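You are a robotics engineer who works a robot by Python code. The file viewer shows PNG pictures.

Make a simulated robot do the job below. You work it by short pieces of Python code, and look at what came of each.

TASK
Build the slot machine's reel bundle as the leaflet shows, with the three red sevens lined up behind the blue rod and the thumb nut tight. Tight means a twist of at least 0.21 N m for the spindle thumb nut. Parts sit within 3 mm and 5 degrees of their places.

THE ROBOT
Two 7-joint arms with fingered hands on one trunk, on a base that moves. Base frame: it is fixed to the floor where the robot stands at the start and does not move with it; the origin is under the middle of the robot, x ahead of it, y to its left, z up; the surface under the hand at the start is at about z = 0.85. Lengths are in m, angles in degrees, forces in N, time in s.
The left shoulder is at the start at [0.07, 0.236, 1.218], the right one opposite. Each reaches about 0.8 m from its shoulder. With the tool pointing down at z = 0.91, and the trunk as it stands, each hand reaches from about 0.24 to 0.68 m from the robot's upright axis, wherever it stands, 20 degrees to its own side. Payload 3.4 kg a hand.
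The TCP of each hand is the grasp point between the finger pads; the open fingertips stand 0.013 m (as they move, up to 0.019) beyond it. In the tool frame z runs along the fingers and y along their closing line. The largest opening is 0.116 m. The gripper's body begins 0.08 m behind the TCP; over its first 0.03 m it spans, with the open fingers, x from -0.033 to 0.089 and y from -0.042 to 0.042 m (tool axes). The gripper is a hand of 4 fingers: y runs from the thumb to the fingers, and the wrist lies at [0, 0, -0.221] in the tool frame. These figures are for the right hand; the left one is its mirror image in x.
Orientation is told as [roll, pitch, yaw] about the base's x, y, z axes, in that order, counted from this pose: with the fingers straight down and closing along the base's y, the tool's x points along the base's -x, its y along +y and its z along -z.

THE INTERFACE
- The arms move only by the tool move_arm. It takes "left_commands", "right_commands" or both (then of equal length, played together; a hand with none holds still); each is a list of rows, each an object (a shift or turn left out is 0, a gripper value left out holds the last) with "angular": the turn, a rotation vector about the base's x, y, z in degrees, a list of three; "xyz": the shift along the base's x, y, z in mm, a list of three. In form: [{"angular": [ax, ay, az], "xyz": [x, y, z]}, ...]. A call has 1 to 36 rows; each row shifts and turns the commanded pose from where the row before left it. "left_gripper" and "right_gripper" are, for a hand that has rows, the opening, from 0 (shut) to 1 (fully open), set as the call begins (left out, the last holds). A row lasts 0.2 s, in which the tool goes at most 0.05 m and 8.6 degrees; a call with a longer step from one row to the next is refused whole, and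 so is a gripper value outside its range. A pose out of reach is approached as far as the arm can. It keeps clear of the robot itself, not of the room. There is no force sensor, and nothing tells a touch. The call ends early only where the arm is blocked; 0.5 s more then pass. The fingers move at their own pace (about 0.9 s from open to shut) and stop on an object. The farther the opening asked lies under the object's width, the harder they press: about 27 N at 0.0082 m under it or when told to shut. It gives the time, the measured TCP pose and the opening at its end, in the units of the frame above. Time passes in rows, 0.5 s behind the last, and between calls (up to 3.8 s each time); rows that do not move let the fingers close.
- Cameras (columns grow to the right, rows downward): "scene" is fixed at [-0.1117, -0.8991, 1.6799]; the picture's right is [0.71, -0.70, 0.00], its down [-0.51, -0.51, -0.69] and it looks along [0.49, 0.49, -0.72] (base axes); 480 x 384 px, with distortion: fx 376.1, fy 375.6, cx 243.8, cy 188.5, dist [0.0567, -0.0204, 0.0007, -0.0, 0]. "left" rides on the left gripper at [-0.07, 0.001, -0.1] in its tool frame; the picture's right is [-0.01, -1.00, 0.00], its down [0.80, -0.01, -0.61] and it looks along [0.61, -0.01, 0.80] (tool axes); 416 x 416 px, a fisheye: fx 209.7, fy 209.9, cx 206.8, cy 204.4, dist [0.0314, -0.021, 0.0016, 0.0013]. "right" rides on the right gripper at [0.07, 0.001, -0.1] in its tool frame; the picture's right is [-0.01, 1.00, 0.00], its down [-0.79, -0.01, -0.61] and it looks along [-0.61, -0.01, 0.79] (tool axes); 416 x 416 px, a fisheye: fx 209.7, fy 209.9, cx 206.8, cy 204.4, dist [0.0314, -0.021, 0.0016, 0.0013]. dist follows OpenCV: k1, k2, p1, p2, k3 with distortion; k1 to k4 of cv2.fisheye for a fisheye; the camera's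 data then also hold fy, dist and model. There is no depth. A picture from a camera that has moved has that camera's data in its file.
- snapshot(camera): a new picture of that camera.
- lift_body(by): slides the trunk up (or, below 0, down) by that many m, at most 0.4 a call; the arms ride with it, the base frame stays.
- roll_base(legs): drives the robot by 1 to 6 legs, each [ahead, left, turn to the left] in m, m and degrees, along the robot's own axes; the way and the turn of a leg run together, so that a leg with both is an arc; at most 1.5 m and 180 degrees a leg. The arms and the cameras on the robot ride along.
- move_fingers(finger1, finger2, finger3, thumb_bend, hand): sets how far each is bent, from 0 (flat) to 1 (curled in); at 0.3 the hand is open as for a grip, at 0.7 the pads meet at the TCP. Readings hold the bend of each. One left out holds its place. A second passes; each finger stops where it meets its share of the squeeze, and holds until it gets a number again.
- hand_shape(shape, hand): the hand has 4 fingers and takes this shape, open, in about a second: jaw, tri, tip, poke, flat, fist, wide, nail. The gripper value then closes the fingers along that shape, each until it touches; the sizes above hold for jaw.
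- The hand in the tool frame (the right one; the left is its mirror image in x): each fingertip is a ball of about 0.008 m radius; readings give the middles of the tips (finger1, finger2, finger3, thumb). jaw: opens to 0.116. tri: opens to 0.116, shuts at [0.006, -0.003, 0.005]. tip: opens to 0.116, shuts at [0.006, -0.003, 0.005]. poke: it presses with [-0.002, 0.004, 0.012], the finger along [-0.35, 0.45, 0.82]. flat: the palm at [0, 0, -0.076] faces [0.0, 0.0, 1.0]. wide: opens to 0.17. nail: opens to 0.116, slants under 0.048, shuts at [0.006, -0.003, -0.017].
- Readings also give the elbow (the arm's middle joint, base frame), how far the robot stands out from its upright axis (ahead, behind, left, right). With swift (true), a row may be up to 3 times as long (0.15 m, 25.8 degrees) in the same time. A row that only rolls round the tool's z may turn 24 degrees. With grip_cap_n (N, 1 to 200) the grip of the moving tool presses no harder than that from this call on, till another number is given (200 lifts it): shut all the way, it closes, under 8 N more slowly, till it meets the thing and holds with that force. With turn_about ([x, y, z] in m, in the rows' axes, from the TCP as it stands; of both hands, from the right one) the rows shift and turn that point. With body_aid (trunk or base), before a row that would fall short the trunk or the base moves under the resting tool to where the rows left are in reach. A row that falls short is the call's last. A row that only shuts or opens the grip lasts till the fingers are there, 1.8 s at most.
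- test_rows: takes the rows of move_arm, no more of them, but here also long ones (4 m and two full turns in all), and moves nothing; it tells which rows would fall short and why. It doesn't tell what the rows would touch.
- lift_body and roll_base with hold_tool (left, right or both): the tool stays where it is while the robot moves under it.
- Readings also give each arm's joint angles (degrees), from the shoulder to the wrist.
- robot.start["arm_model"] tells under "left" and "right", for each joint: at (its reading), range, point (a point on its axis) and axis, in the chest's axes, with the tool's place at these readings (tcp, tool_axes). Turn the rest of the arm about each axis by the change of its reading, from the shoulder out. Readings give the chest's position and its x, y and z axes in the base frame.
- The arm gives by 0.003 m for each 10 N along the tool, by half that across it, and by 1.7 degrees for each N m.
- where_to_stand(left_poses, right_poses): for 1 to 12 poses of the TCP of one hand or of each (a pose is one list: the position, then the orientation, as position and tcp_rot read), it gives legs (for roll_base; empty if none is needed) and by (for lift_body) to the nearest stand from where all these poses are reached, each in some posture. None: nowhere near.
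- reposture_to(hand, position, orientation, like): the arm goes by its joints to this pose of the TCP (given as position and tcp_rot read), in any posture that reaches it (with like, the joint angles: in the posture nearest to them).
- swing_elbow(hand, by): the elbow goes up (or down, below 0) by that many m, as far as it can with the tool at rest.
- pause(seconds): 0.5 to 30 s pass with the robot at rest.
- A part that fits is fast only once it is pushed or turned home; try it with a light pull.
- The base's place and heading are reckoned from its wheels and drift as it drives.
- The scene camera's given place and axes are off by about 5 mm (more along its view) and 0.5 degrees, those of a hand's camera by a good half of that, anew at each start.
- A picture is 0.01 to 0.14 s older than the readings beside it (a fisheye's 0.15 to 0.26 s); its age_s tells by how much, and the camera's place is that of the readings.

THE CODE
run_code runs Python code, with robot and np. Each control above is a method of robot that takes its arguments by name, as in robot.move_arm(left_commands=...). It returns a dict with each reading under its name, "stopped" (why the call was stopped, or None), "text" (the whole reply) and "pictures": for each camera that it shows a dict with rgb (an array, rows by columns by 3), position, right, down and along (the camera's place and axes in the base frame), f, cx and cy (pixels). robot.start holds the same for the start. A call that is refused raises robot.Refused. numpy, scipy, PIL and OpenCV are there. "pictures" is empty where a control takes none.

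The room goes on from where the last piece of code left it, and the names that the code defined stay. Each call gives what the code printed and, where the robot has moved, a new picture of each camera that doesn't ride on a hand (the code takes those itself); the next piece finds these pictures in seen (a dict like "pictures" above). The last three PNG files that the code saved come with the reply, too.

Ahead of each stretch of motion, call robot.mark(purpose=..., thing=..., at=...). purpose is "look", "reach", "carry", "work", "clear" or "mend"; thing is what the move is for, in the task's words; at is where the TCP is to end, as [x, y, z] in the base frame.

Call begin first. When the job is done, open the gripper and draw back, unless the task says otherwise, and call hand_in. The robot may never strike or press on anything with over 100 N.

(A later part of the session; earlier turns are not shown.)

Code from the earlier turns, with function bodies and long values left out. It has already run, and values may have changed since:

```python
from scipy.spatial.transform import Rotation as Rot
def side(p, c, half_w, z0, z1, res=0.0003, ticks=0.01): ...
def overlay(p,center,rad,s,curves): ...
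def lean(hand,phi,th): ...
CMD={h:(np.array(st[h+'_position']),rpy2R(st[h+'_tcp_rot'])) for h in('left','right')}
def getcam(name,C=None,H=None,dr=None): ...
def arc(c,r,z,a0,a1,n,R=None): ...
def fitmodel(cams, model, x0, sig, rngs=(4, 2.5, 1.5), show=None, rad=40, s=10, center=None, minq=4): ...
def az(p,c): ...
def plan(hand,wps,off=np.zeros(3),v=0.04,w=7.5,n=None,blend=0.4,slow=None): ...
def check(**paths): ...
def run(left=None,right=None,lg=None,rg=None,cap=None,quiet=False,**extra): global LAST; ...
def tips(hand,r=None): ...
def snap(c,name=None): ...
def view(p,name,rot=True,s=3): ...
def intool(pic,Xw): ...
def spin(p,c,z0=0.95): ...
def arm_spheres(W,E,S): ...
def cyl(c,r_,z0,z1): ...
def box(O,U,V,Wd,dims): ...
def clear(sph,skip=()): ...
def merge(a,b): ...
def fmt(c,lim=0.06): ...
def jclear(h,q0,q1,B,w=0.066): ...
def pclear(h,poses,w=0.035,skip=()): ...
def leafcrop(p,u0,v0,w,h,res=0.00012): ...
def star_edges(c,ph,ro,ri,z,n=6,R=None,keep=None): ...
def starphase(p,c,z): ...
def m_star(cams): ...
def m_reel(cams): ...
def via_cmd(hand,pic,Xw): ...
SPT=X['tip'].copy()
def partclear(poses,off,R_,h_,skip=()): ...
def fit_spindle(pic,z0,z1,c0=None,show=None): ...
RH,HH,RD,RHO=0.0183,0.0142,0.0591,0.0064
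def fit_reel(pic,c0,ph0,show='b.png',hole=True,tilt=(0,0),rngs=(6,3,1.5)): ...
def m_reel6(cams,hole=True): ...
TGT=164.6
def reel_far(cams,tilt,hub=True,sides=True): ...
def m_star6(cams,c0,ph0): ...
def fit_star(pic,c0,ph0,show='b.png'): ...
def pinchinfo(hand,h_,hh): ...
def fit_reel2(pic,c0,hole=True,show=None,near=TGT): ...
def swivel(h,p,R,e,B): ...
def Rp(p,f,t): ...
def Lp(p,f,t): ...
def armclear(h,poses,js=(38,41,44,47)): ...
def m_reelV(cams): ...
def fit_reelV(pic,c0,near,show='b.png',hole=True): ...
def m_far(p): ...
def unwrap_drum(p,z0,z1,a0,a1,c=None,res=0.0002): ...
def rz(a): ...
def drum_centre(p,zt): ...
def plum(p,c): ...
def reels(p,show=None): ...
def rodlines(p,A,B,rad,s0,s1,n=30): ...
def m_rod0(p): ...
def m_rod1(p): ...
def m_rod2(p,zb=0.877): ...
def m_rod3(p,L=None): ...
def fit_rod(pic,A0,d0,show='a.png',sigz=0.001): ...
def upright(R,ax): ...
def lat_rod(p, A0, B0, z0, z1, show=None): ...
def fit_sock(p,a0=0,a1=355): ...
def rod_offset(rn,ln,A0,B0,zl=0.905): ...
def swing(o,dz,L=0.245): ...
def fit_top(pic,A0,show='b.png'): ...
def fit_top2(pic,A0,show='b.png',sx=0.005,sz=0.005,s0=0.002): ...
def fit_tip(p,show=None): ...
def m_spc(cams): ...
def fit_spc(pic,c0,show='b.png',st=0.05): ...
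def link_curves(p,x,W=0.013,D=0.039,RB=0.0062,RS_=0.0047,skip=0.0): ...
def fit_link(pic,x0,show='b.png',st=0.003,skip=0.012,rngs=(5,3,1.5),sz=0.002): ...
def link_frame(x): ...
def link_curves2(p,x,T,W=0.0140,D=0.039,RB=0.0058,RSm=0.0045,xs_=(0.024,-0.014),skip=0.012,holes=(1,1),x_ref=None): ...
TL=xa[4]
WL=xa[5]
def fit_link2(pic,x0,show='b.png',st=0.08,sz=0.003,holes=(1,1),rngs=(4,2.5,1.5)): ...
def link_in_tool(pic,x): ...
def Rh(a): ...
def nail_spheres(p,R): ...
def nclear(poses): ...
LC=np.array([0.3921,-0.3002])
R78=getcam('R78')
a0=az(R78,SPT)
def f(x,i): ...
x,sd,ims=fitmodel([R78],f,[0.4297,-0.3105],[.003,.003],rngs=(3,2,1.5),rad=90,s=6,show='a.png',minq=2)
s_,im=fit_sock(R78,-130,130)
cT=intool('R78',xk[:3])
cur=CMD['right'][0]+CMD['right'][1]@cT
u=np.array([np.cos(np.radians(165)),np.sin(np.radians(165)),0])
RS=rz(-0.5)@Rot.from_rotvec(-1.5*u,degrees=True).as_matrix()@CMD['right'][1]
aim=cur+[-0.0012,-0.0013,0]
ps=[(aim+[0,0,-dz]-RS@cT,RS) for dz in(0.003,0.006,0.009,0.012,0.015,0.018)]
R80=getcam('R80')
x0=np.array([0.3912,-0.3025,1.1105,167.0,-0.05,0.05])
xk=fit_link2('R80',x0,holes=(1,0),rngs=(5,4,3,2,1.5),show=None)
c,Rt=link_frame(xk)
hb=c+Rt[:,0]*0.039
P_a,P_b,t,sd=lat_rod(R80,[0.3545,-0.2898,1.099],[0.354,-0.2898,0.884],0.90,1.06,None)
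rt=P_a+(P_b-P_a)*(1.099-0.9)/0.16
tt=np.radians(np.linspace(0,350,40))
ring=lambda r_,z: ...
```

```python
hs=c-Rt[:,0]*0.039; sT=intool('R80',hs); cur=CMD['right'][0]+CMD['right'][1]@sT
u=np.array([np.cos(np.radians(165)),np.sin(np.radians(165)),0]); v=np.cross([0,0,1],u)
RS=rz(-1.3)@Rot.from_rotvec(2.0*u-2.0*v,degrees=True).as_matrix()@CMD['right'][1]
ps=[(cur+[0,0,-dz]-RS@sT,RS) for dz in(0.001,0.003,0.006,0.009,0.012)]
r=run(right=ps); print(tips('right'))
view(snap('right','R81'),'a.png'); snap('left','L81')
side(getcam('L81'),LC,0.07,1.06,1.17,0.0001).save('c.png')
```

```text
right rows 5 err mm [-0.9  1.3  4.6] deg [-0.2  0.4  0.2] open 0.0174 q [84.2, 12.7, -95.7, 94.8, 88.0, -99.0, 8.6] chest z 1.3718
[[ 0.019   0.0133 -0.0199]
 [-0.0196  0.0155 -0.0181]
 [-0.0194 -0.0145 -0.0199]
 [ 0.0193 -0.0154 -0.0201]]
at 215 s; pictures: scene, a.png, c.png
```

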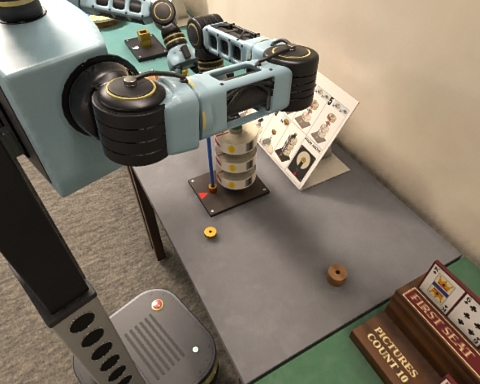

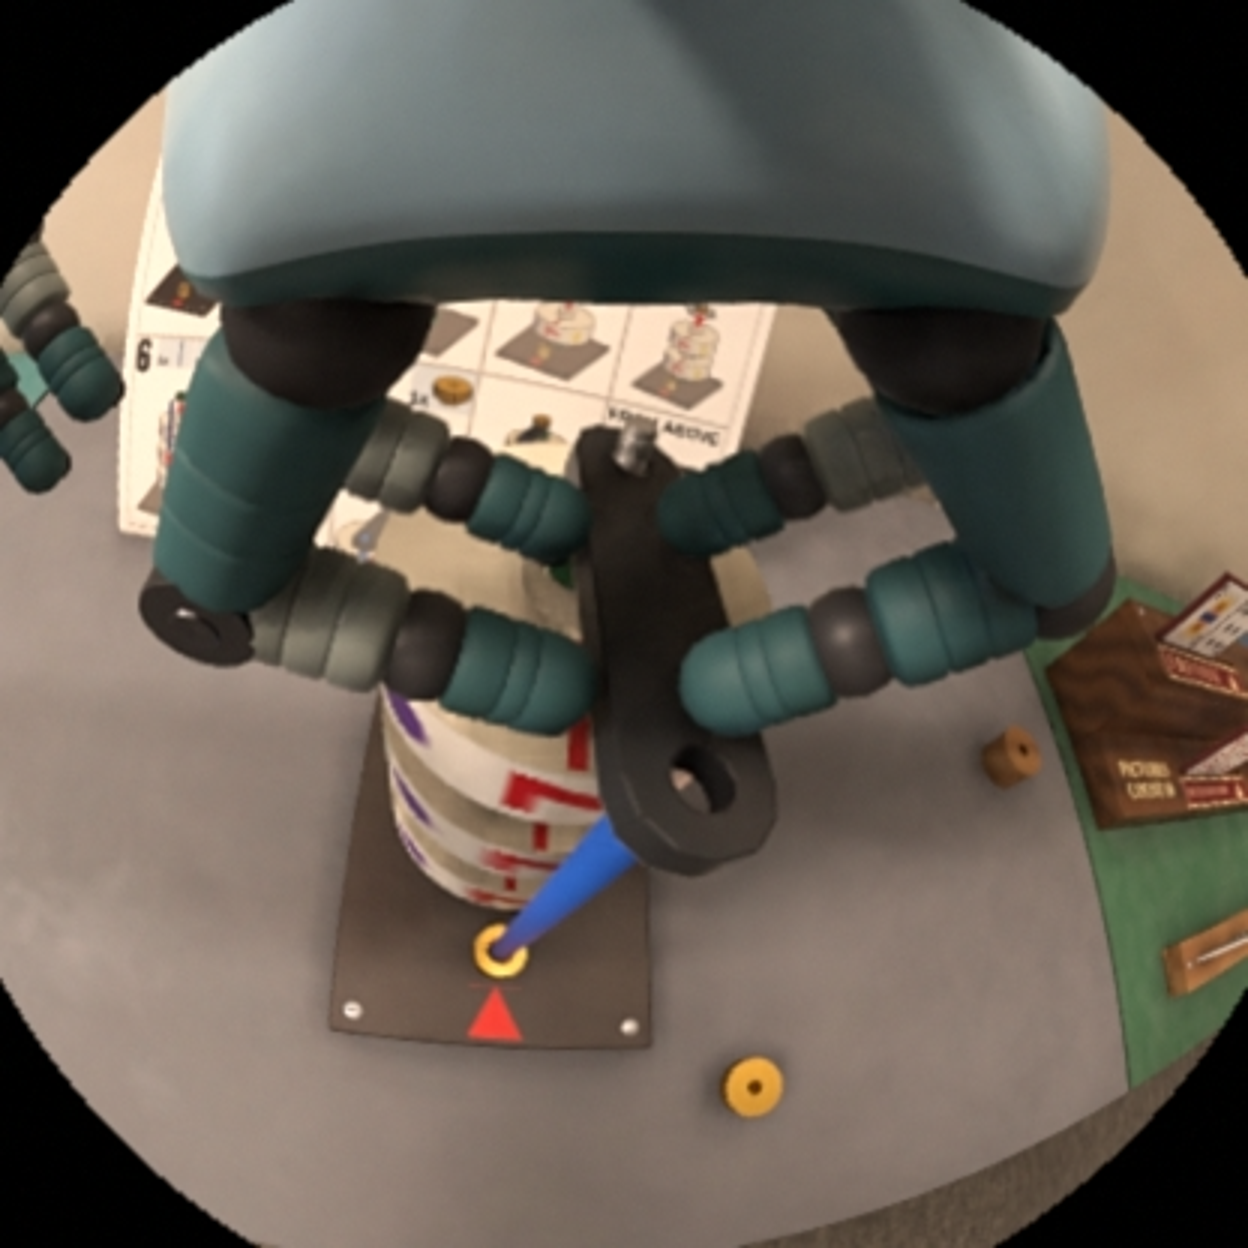

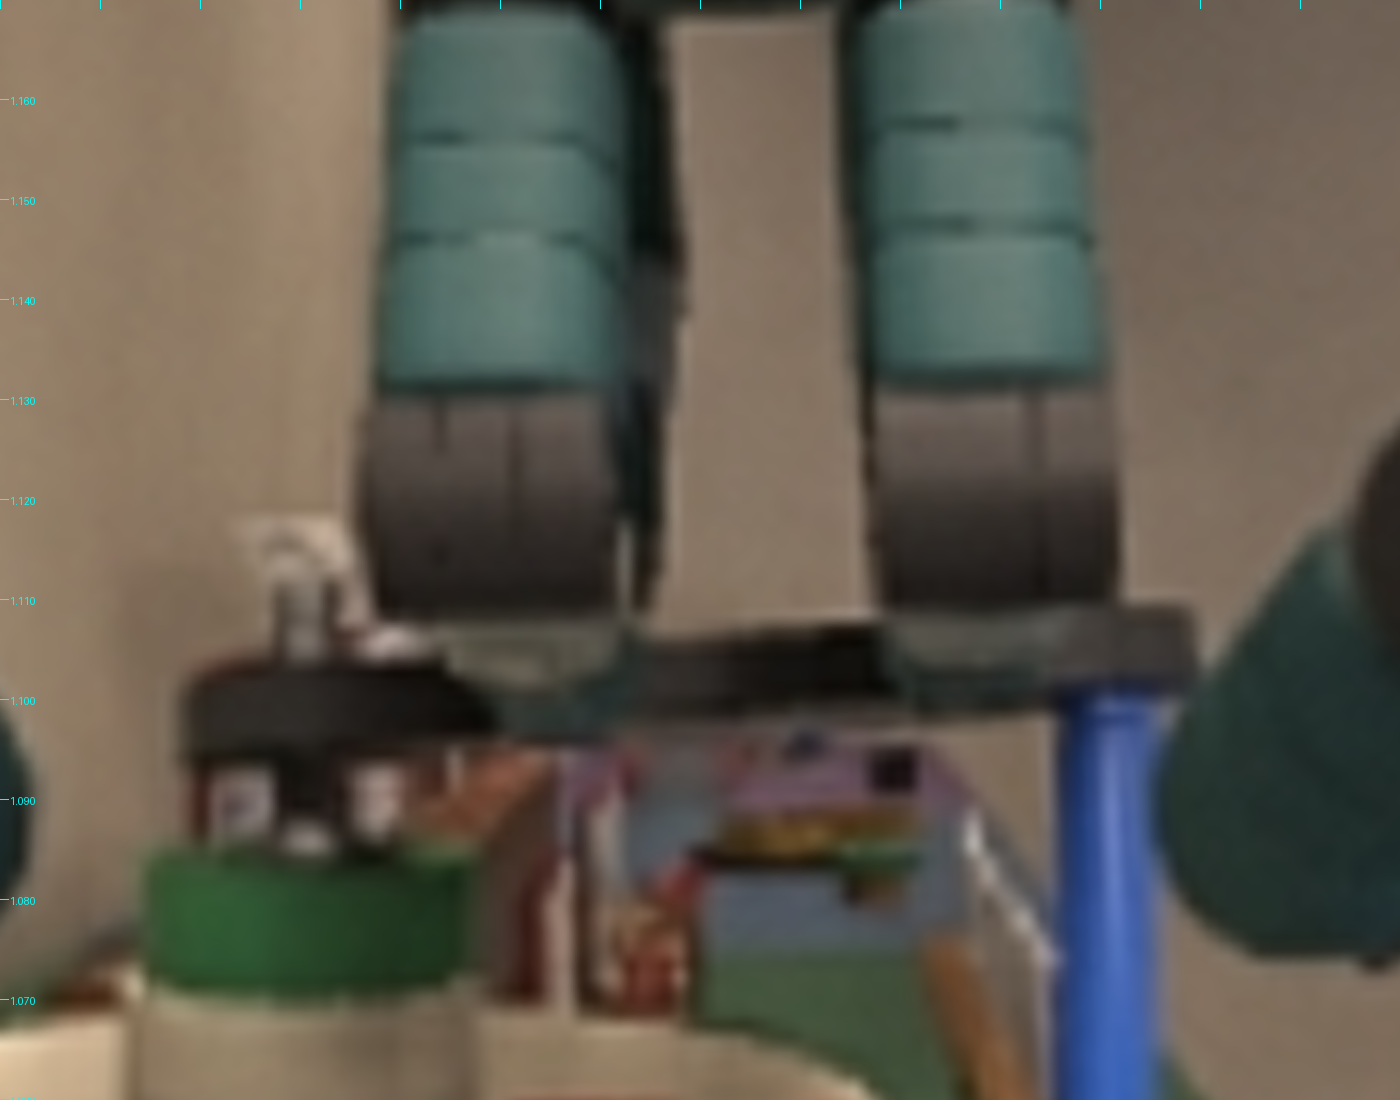

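```python
R81=getcam('R81'); L81=getcam('L81')
def rod_top_xy(pr,pl,zr=1.06,zl=1.09,show=None):
    rows=[];rhs=[]
    for p,z0,z1 in((pr,0.90,zr),(pl,0.92,zl)):
        Pa,Pb,t,sd=lat_rod(p,RT0,[0.354,-0.2898,0.884],z0,z1,show if p is pr else None); Pz=Pa+(Pb-Pa)*(1.099-z0)/(z1-z0); rows.append(t[:2]); rhs.append(Pz[:2]@t[:2])
    return np.linalg.solve(rows,rhs)
RT0=[0.352,-0.296,1.099]
for it in range(3):
    q=rod_top_xy(R81,L81,1.05,show='a.png'); RT0=[q[0],q[1],1.099]; print(q)
TL=0.006
x0=np.array([0.390,-0.305,1.1055,170.0,-0.25,-0.09])
xk=fit_link2('R81',x0,holes=(1,0),rngs=(7,5,4,3,2,1.5),show='b.png',st=0.15)
c,Rt=link_frame(xk); hb=c+Rt[:,0]*0.039; print('holes',c-Rt[:,0]*0.039,hb,'bottom of big',hb-Rt[:,2]*0.006)
```

```text
[ 0.352  -0.2915]
[ 0.3522 -0.2912]
[ 0.3522 -0.2912]
link [ 0.3913 -0.3039  1.1023] az 170.0 roll, pitch [-8.6 -4.5] [0.0001 0.0002 0.0004 0.2435 0.0122 0.0049] tool [-0.007  -0.0056 -0.0132]
holes [ 0.4296 -0.3105  1.0992] [ 0.3529 -0.2974  1.1053] bottom of big [ 0.3526 -0.2964  1.0994]
at 215 s; pictures: a.png, b.png
```

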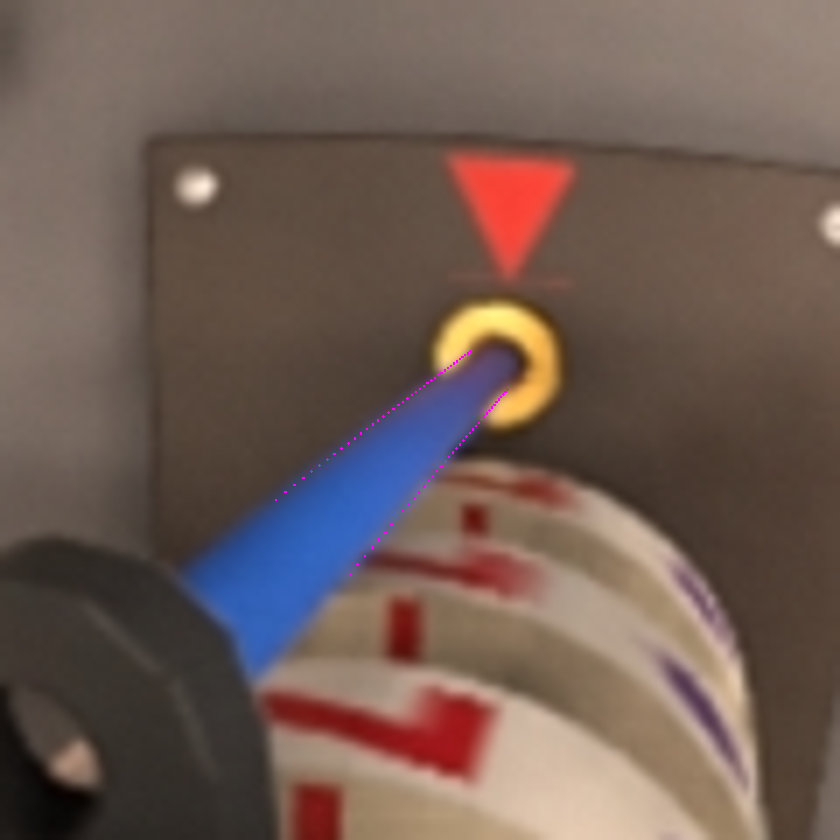

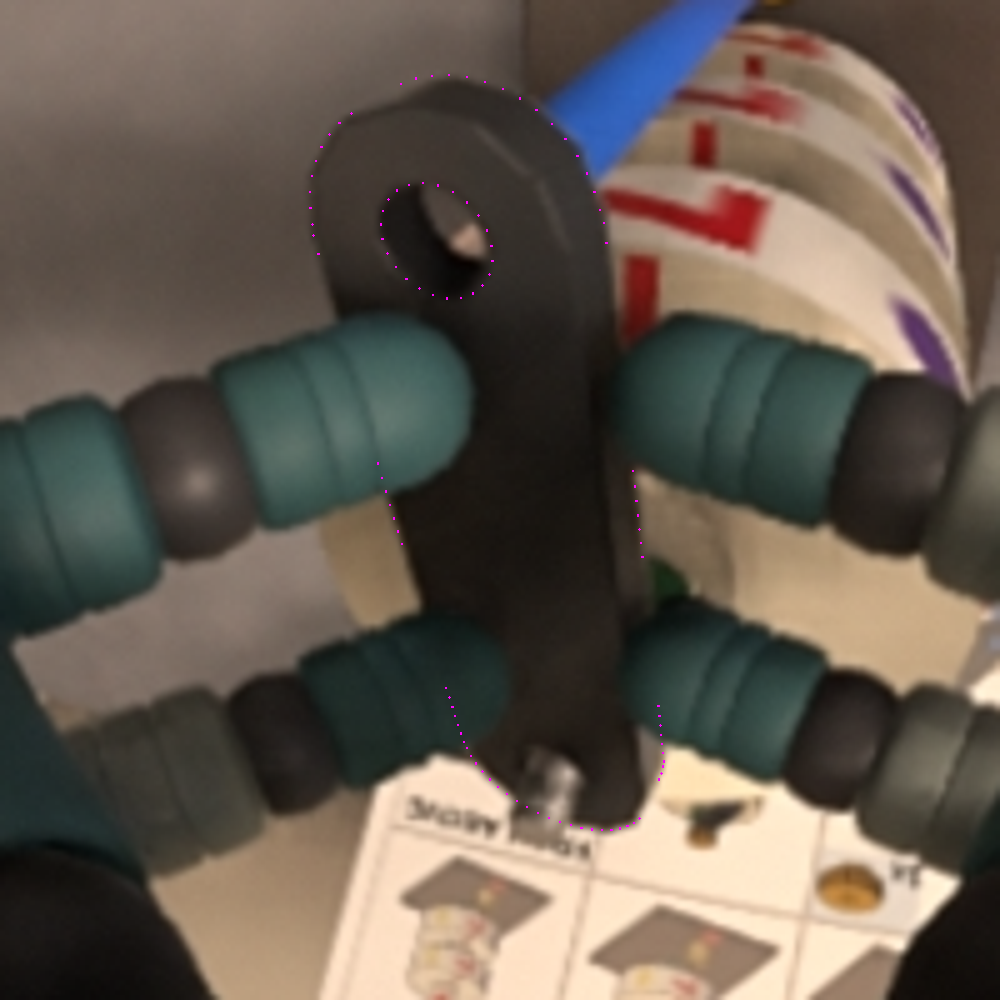

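```python
p_,R_c=CMD['right']
RV=lean('right',168,0)
robot.mark(purpose='mend',thing='link',at=[0.387,-0.303,1.125])
ps=[(p_+[0,0,0.004],R_c),(p_+[0,0,0.006],R_c),(p_+[0,0,0.007],R_c)]
keep=CMD['right']; CMD['right']=ps[-1]
ps+=plan('right',[(p_+[0,0.001,0.022],R_c,0.3),([0.387,-0.302,1.132],RV)],v=0.012,w=5)
CMD['right']=keep; print(len(ps),check(right=ps))
r=run(right=ps[:3],rg=0.40,cap=200); print(tips('right'))
view(snap('right','R82'),'a.png'); snap('left','L82')
side(getcam('L82'),LC,0.07,1.06,1.17,0.0001).save('c.png')
```

```text
9 every row is in reach
right rows 3 err mm [-0.7  0.5  0.5] deg [-0.2 -0.  -0. ] open 0.048 q [84.4, 13.0, -95.5, 95.7, 88.0, -99.2, 9.4] chest z 1.3717
[[ 0.0197  0.0276 -0.0138]
 [-0.0192  0.0279 -0.0135]
 [-0.0187 -0.0287 -0.0145]
 [ 0.0193 -0.0302 -0.0136]]
at 216 s; pictures: scene, a.png, c.png
```

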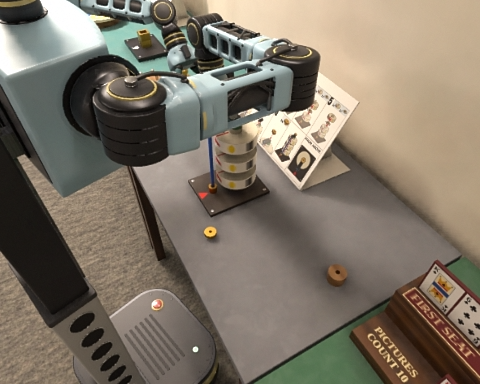

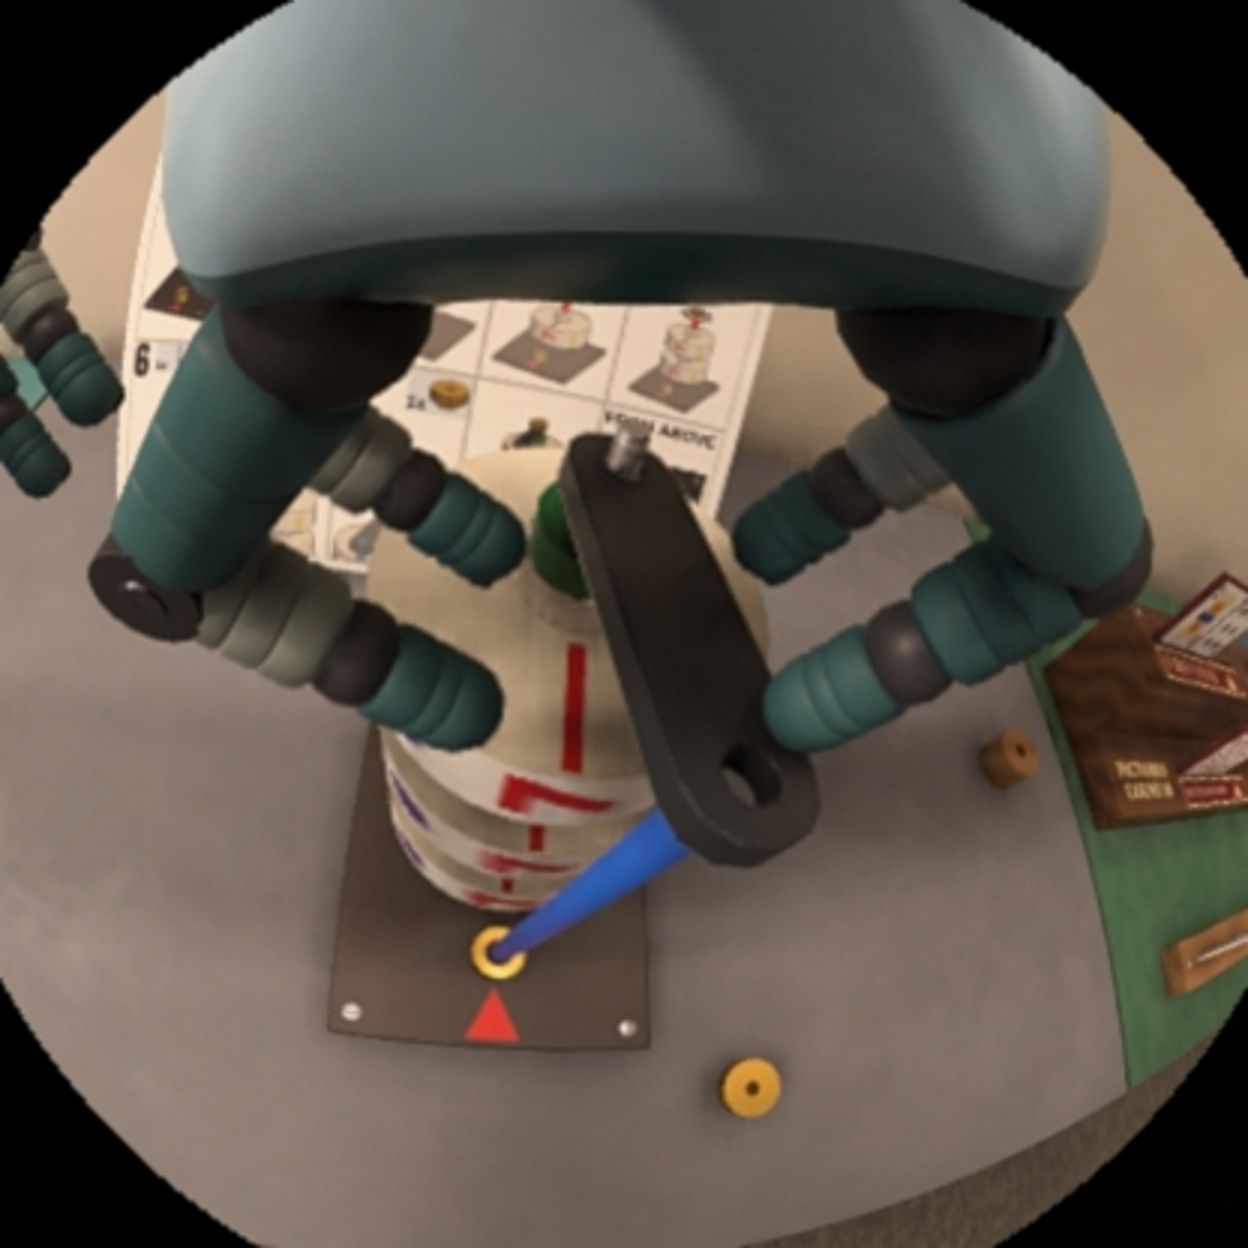

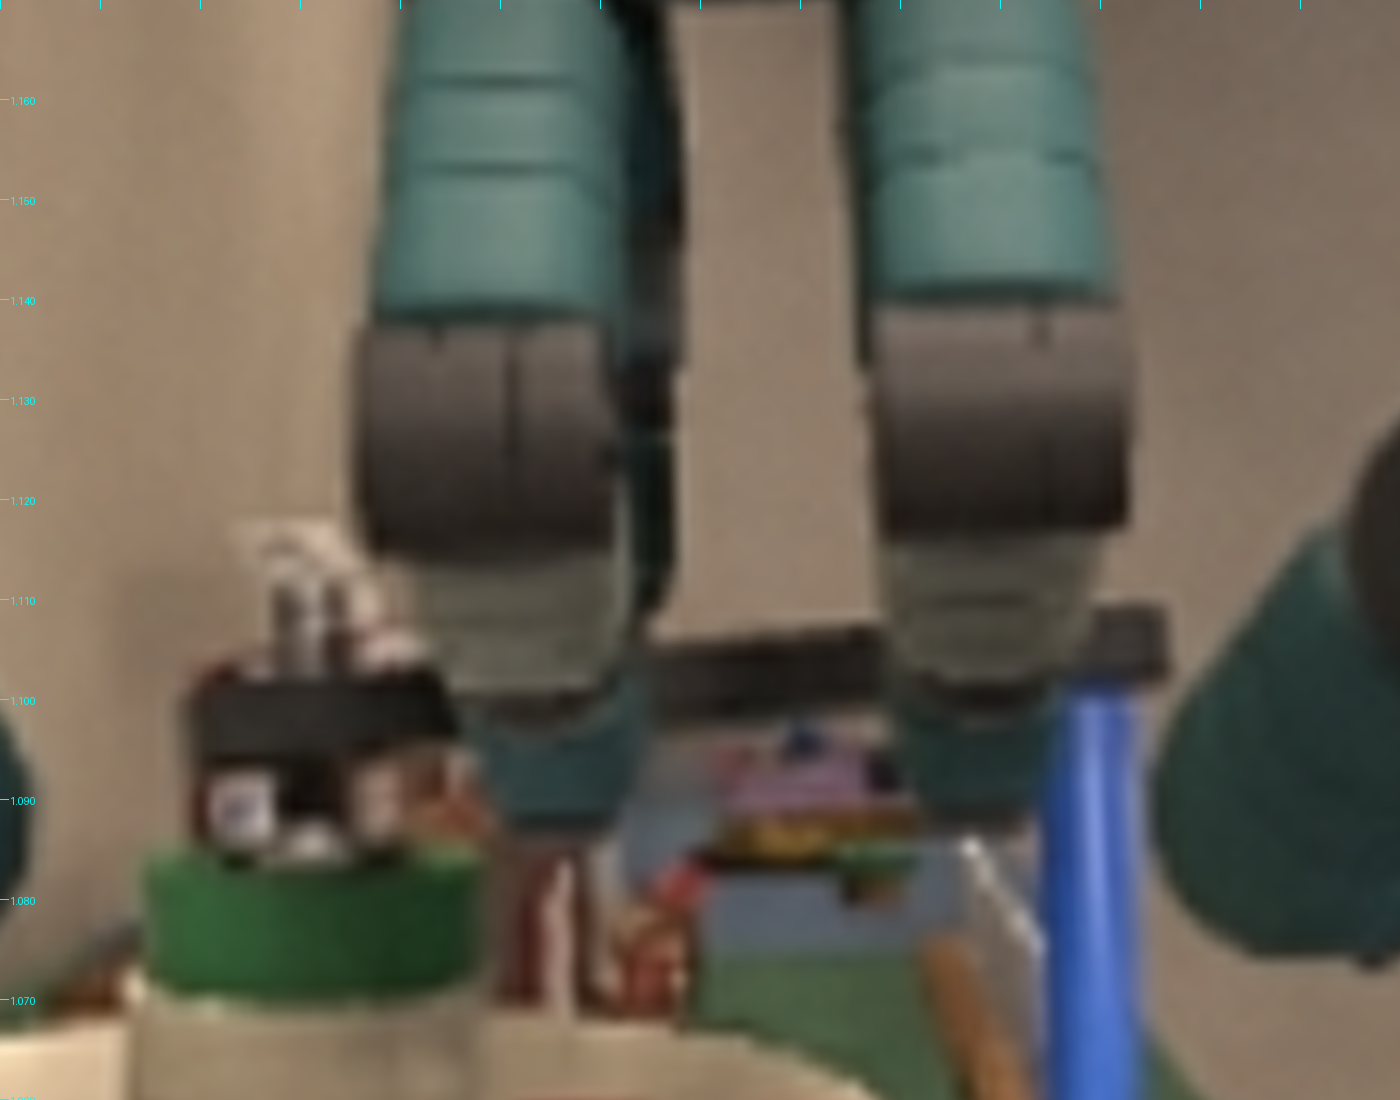

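```python
RV=lean('right',174,0); p_,R_c=CMD['right']
ps=plan('right',[(p_+[0,0.001,0.016],R_c,0.3),([0.389,-0.306,1.136],RV)],v=0.012,w=5)
r=run(right=ps); print(tips('right'))
view(snap('right','R83'),'a.png'); snap('left','L83'); R83=getcam('R83'); L83=getcam('L83')
side(L83,LC,0.07,1.06,1.17,0.0001).save('c.png')
x0=np.array([0.391,-0.308,1.1025,176.0,-0.2,-0.09])
xk=fit_link2('R83',x0,holes=(1,0),rngs=(7,5,4,3,2,1.5),show='b.png',st=0.15)
c,Rt=link_frame(xk); hb=c+Rt[:,0]*0.039; print('holes',c-Rt[:,0]*0.039,hb,'bottom of big',hb-Rt[:,2]*0.006)
```

```text
right rows 7 err mm [ 1.4 -0.8 -1.1] deg [-0.1  0.  -0.1] open 0.0466 q [85.6, 26.8, -88.2, 110.7, 86.1, -91.3, -0.3] chest z 1.3714
[[ 0.0197  0.0276 -0.0138]
 [-0.0192  0.0279 -0.0135]
 [-0.0187 -0.0287 -0.0145]
 [ 0.0188 -0.0281 -0.0138]]
link [ 0.3929 -0.3087  1.1024] az 177.0 roll, pitch [-7.6 -8.2] [0.0001 0.0001 0.0004 0.2246 0.0251 0.0046] tool [-0.0036 -0.0016  0.0327]
holes [ 0.4315 -0.3103  1.0969] [ 0.3543 -0.307   1.108 ] bottom of big [ 0.3535 -0.3062  1.1021]
at 218 s; pictures: scene, a.png, c.png, b.png
```

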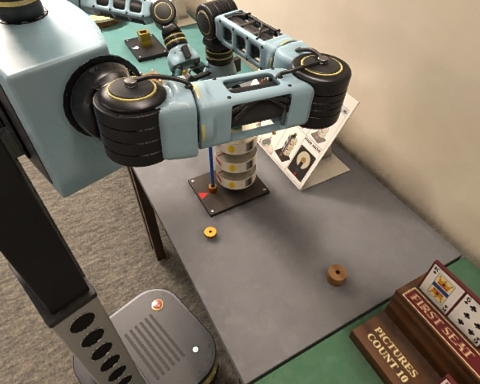

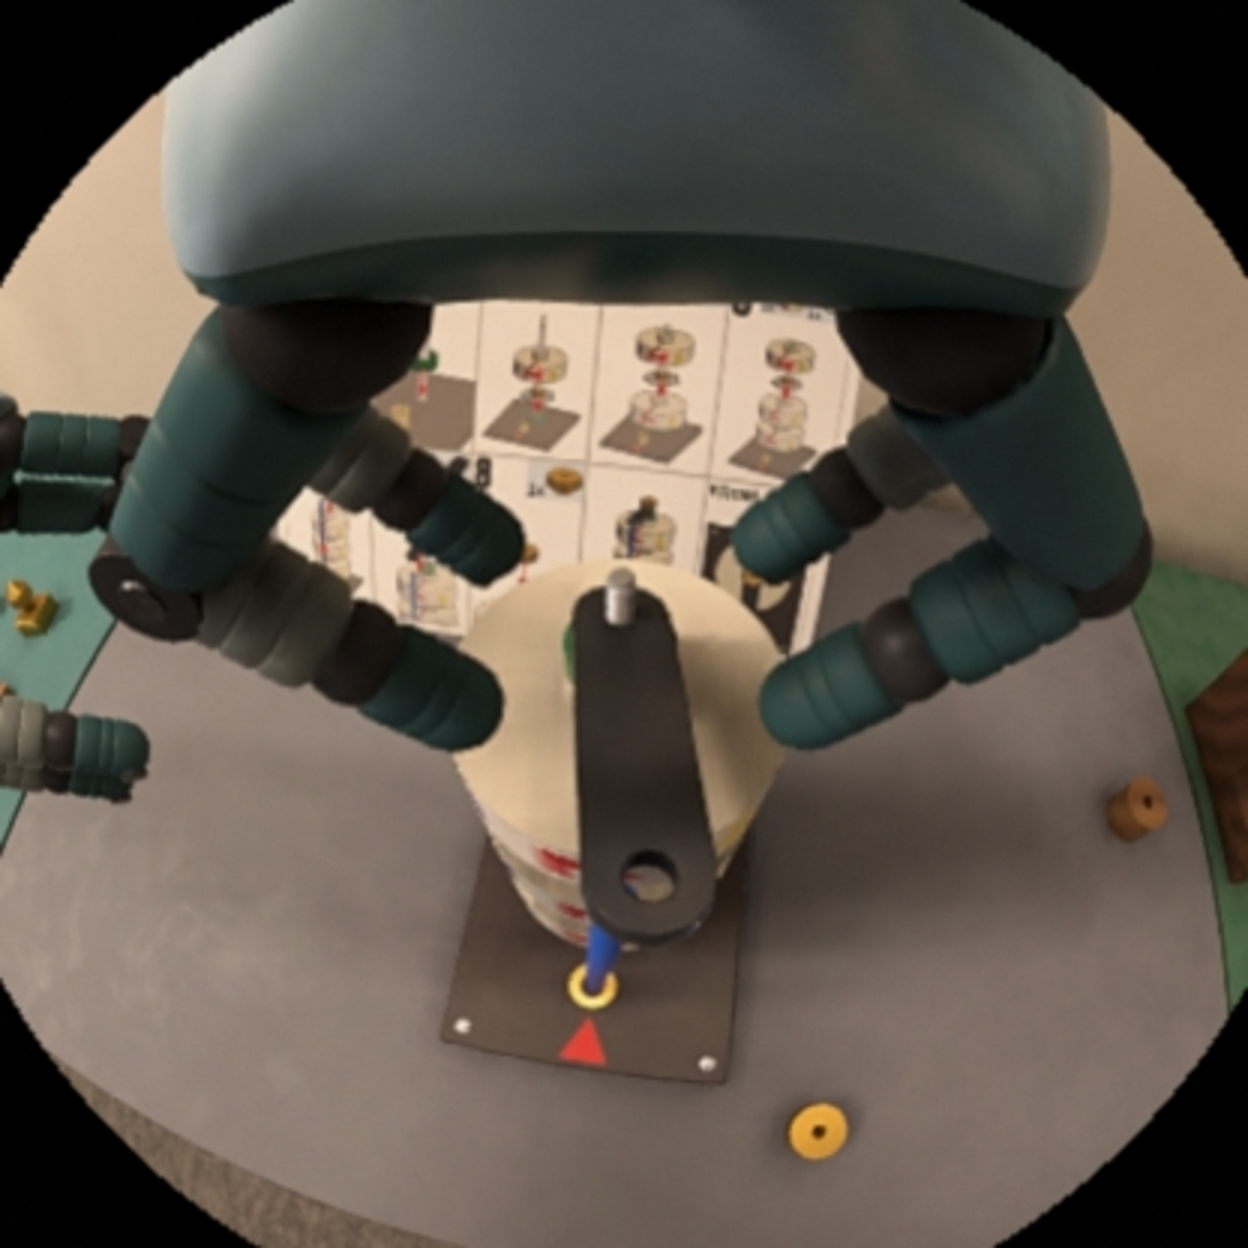

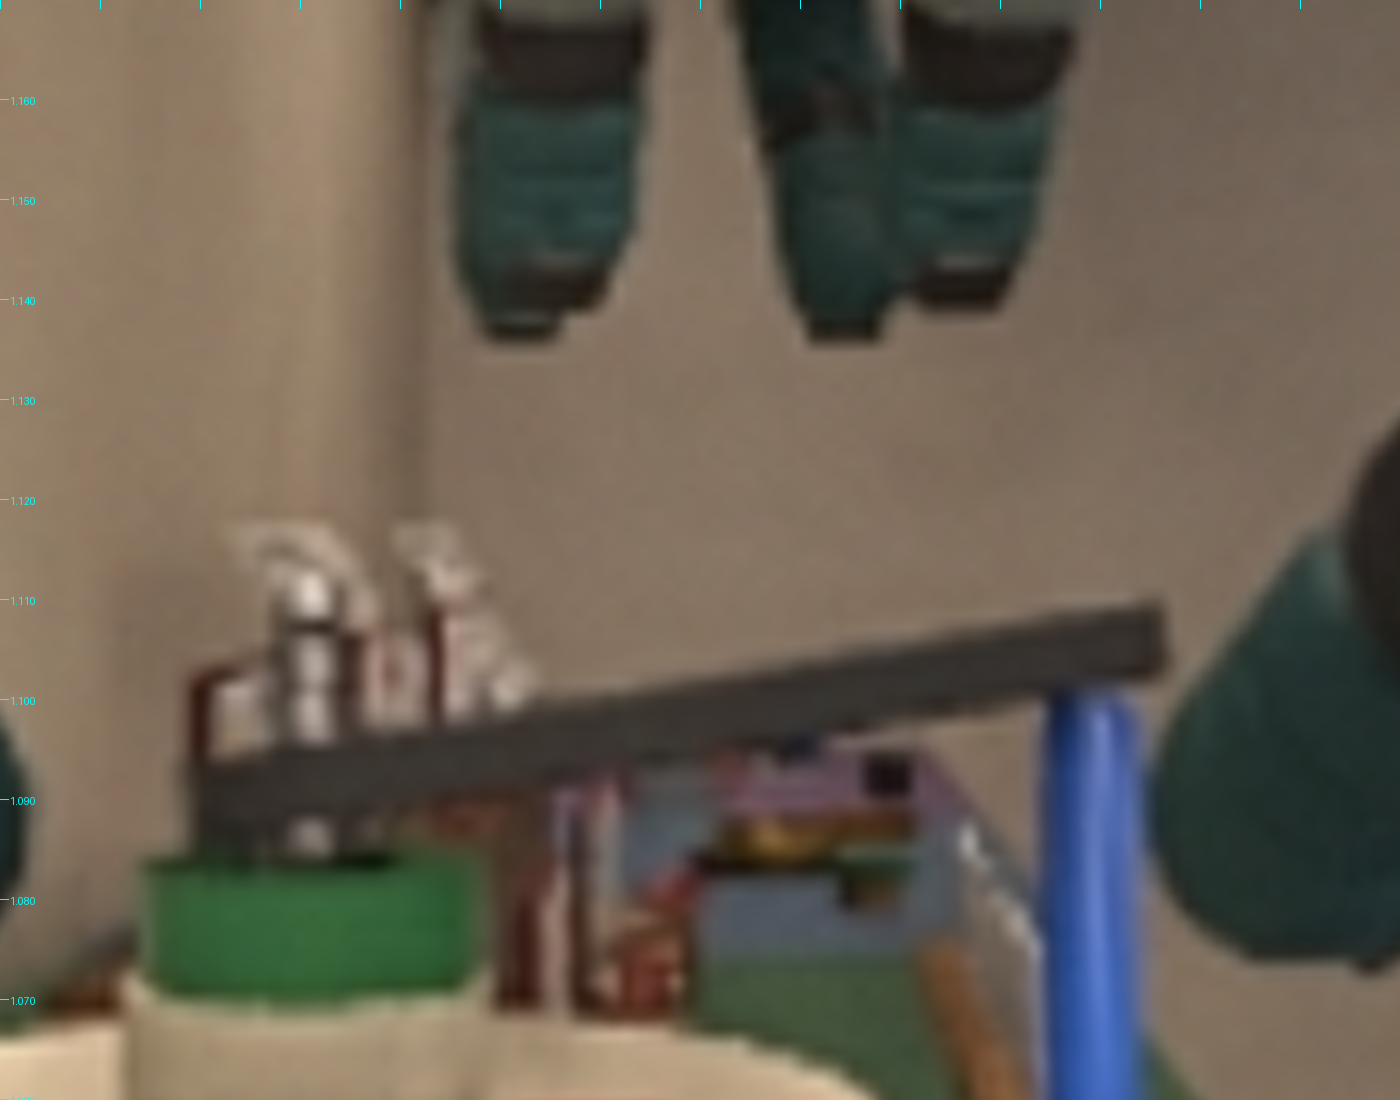

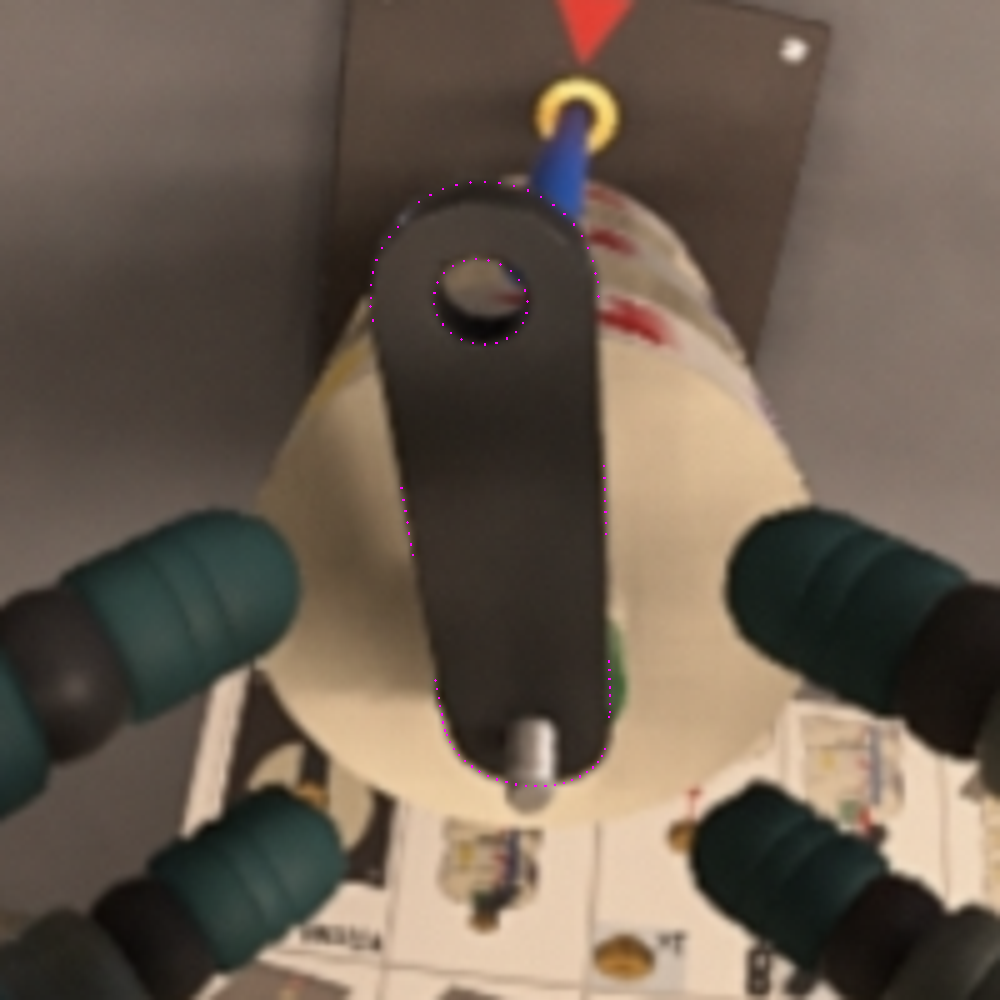

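```python
RT0=[0.352,-0.299,1.099]
for it in range(3):
    q=rod_top_xy(R83,L83,1.0,show='a.png'); RT0=[q[0],q[1],1.099]; print(q,np.linalg.norm(q-SPT[:2]),np.degrees(np.arctan2(*(q-SPT[:2])[::-1])))
TL=0.007
def link_side(p,x,T,W=0.014,D=0.039,segs=((-0.02,0.03),)):
    c,Rt=link_frame(x); cam=Rt.T@(p['position']-c); sg=np.sign(cam[1]); o=[]
    for a,b in segs:
        s=np.linspace(a,b,20)
        o.append(np.stack([s,np.full(20,(-sg if cam[2]>0 else sg)*W),0*s],1)); o.append(np.stack([s,np.full(20,(sg if cam[2]>-T else -sg)*W),0*s-T],1))
    return [c+q@Rt.T for q in o]
x0=np.array([0.3915,-0.3087,1.1005,177.0,-0.05,-0.17])
f=lambda x,i:link_curves2(R83,x,TL,WL,holes=(1,0),x_ref=x0,skip=0) if i==0 else link_side(L83,np.array(x)+[0,0,0.001,0,0,0],TL)
xk,sd,ims=fitmodel([R83,L83],f,x0,[.003,.003,.002,2,.1,.05],rngs=(4,3,2,1.5),rad=[80,60],s=12,show='b.png',minq=1.5); print(xk,np.degrees(xk[4:]),sd)
c,Rt=link_frame(xk); hb=c+Rt[:,0]*0.039; print('holes',c-Rt[:,0]*0.039,hb,'bottom of big',hb-Rt[:,2]*TL)
```

```text
[ 0.3546 -0.2897] 0.07771452090237142 164.14002642742884
[ 0.3568 -0.2843] 0.07732157839450748 159.86671692567197
[ 0.3536 -0.292 ] 0.07810219073339461 166.00912439643156
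[  0.3938  -0.3086   1.1001 177.5132  -0.0778  -0.1233] [-4.4561 -7.0659] [0.0001 0.0001 0.0001 0.1041 0.0079 0.003 ]
holes [ 0.4325 -0.3101  1.0953] [ 0.3551 -0.3071  1.1049] bottom of big [ 0.3543 -0.3066  1.0979]
at 218 s; pictures: a.png, b.png
```

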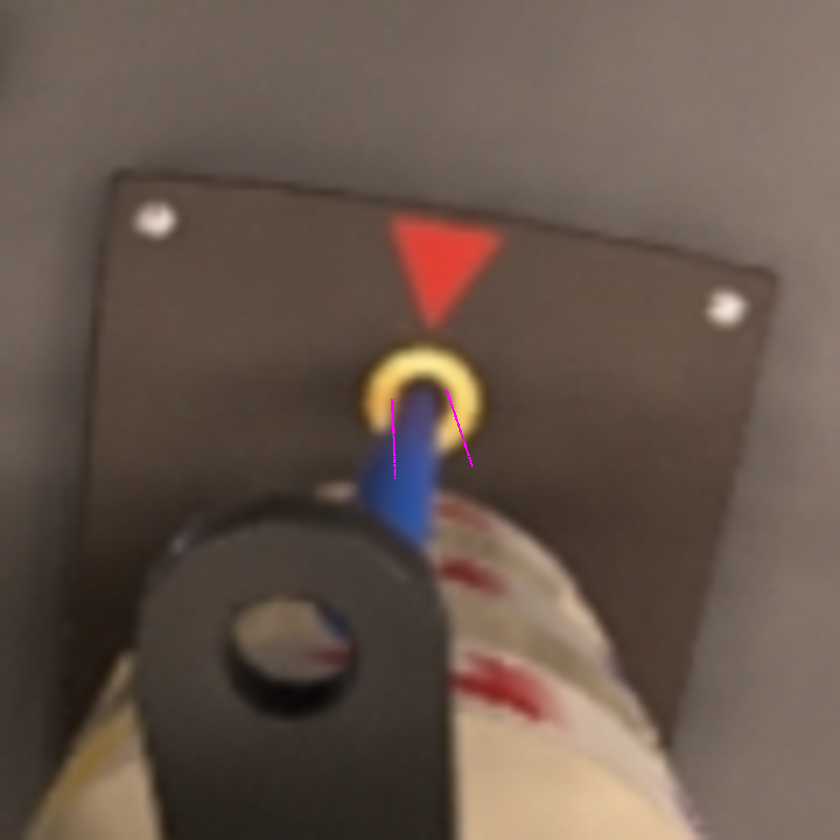

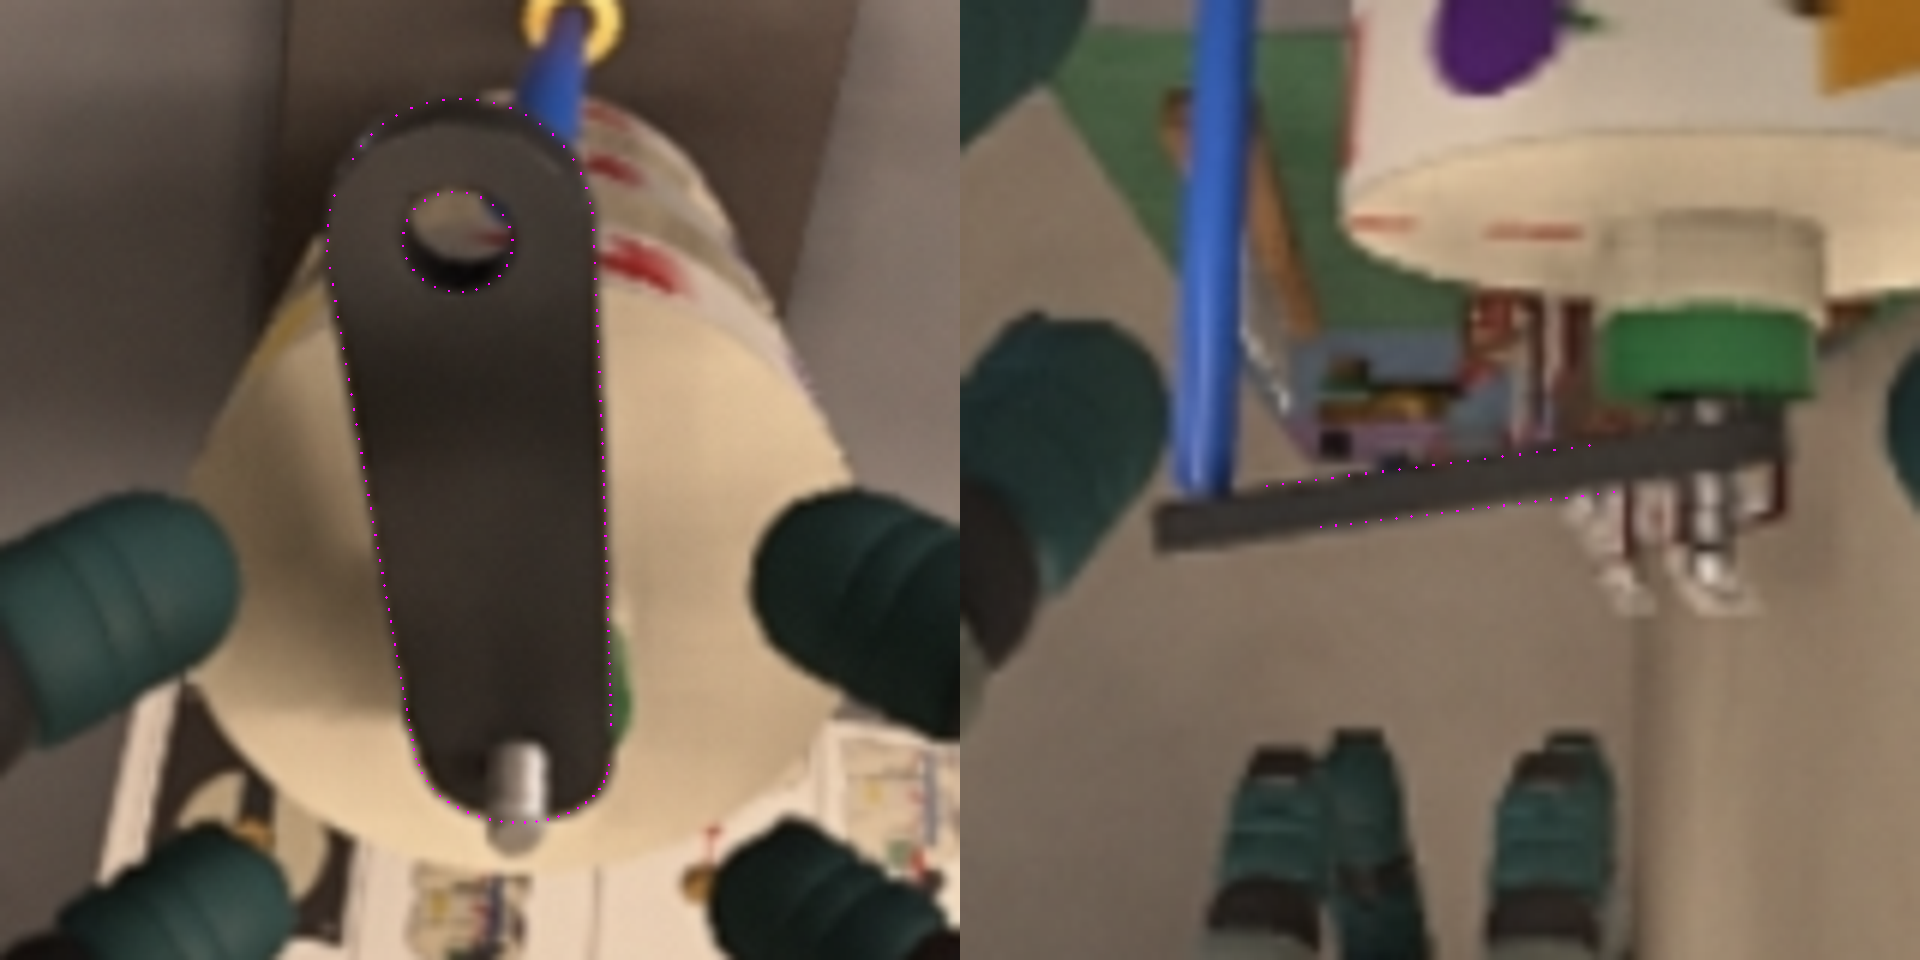

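```python
LAST=r=robot.hand_shape(shape='tip',hand='right')
def Rlink(azi,roll,pitch): return rz(azi)@Rot.from_rotvec([roll,pitch,0],degrees=True).as_matrix()
R00=lean('right',0,0)
def Rgrip(azi,roll,pitch): return Rlink(azi,roll,pitch)@R00
offJ=np.array([0,0,0.0045])
Rl=Rlink(177.2,-3,-9.3); gp=np.array([0.4305,-0.3103,1.0907])+Rl[:,0]*0.044; print(gp)
ps=plan('right',[(gp+Rl[:,2]*0.028,Rgrip(177.2,-3,-9.3),0.3),(gp,Rgrip(177.2,-3,-9.3))],offJ,v=0.012,w=4,slow=((0,0.004),(0.004,0.007)))
print(len(ps),check(right=ps),pclear('right',ps,0.032))
r=run(right=ps,rg=0.40,cap=200); print(tips('right'))
view(snap('right','R84'),'a.png'); snap('left','L84'); side(getcam('L84'),LC,0.07,1.06,1.17,0.0001).save('c.png')
xk=fit_link2('R84',[0.392,-0.3085,1.1005,177.2,-0.05,-0.16],holes=(1,0),show='b.png',st=0.03)
c,Rt=link_frame(xk); print('mid-plane in tool',[intool('R84',c+Rt@[s,0,-TL/2]) for s in(0.024,-0.014)])
```

```text
[ 0.3871 -0.3084  1.0978]
7 every row is in reach rod 8 (tip), hub 14 (tip), spindle 23 (tip), stack 27 (tip)
right rows 7 err mm [ 0.9 -1.4  0.8] deg [ -28.4   10.7 -177.3] open 0.0448 q [80.6, 28.1, -88.6, 104.3, 90.6, -87.9, -11.6] chest z 1.3716
[[ 0.0195  0.0312  0.005 ]
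 [-0.0185  0.0309  0.0046]
 [-0.019  -0.0313  0.0049]
 [ 0.019  -0.0311  0.0055]]
link [ 0.3914 -0.3079  1.0983] az 176.9 roll, pitch [-3.1 -7.9] [0.0001 0.0001 0.0003 0.1099 0.0138 0.0042] tool [-0.0034  0.0012  0.0033]
mid-plane in tool [array([0.0205, 0.0014, 0.0074]), array([-0.0175,  0.0011,  0.0065])]
at 221 s; pictures: scene, a.png, c.png, b.png
```

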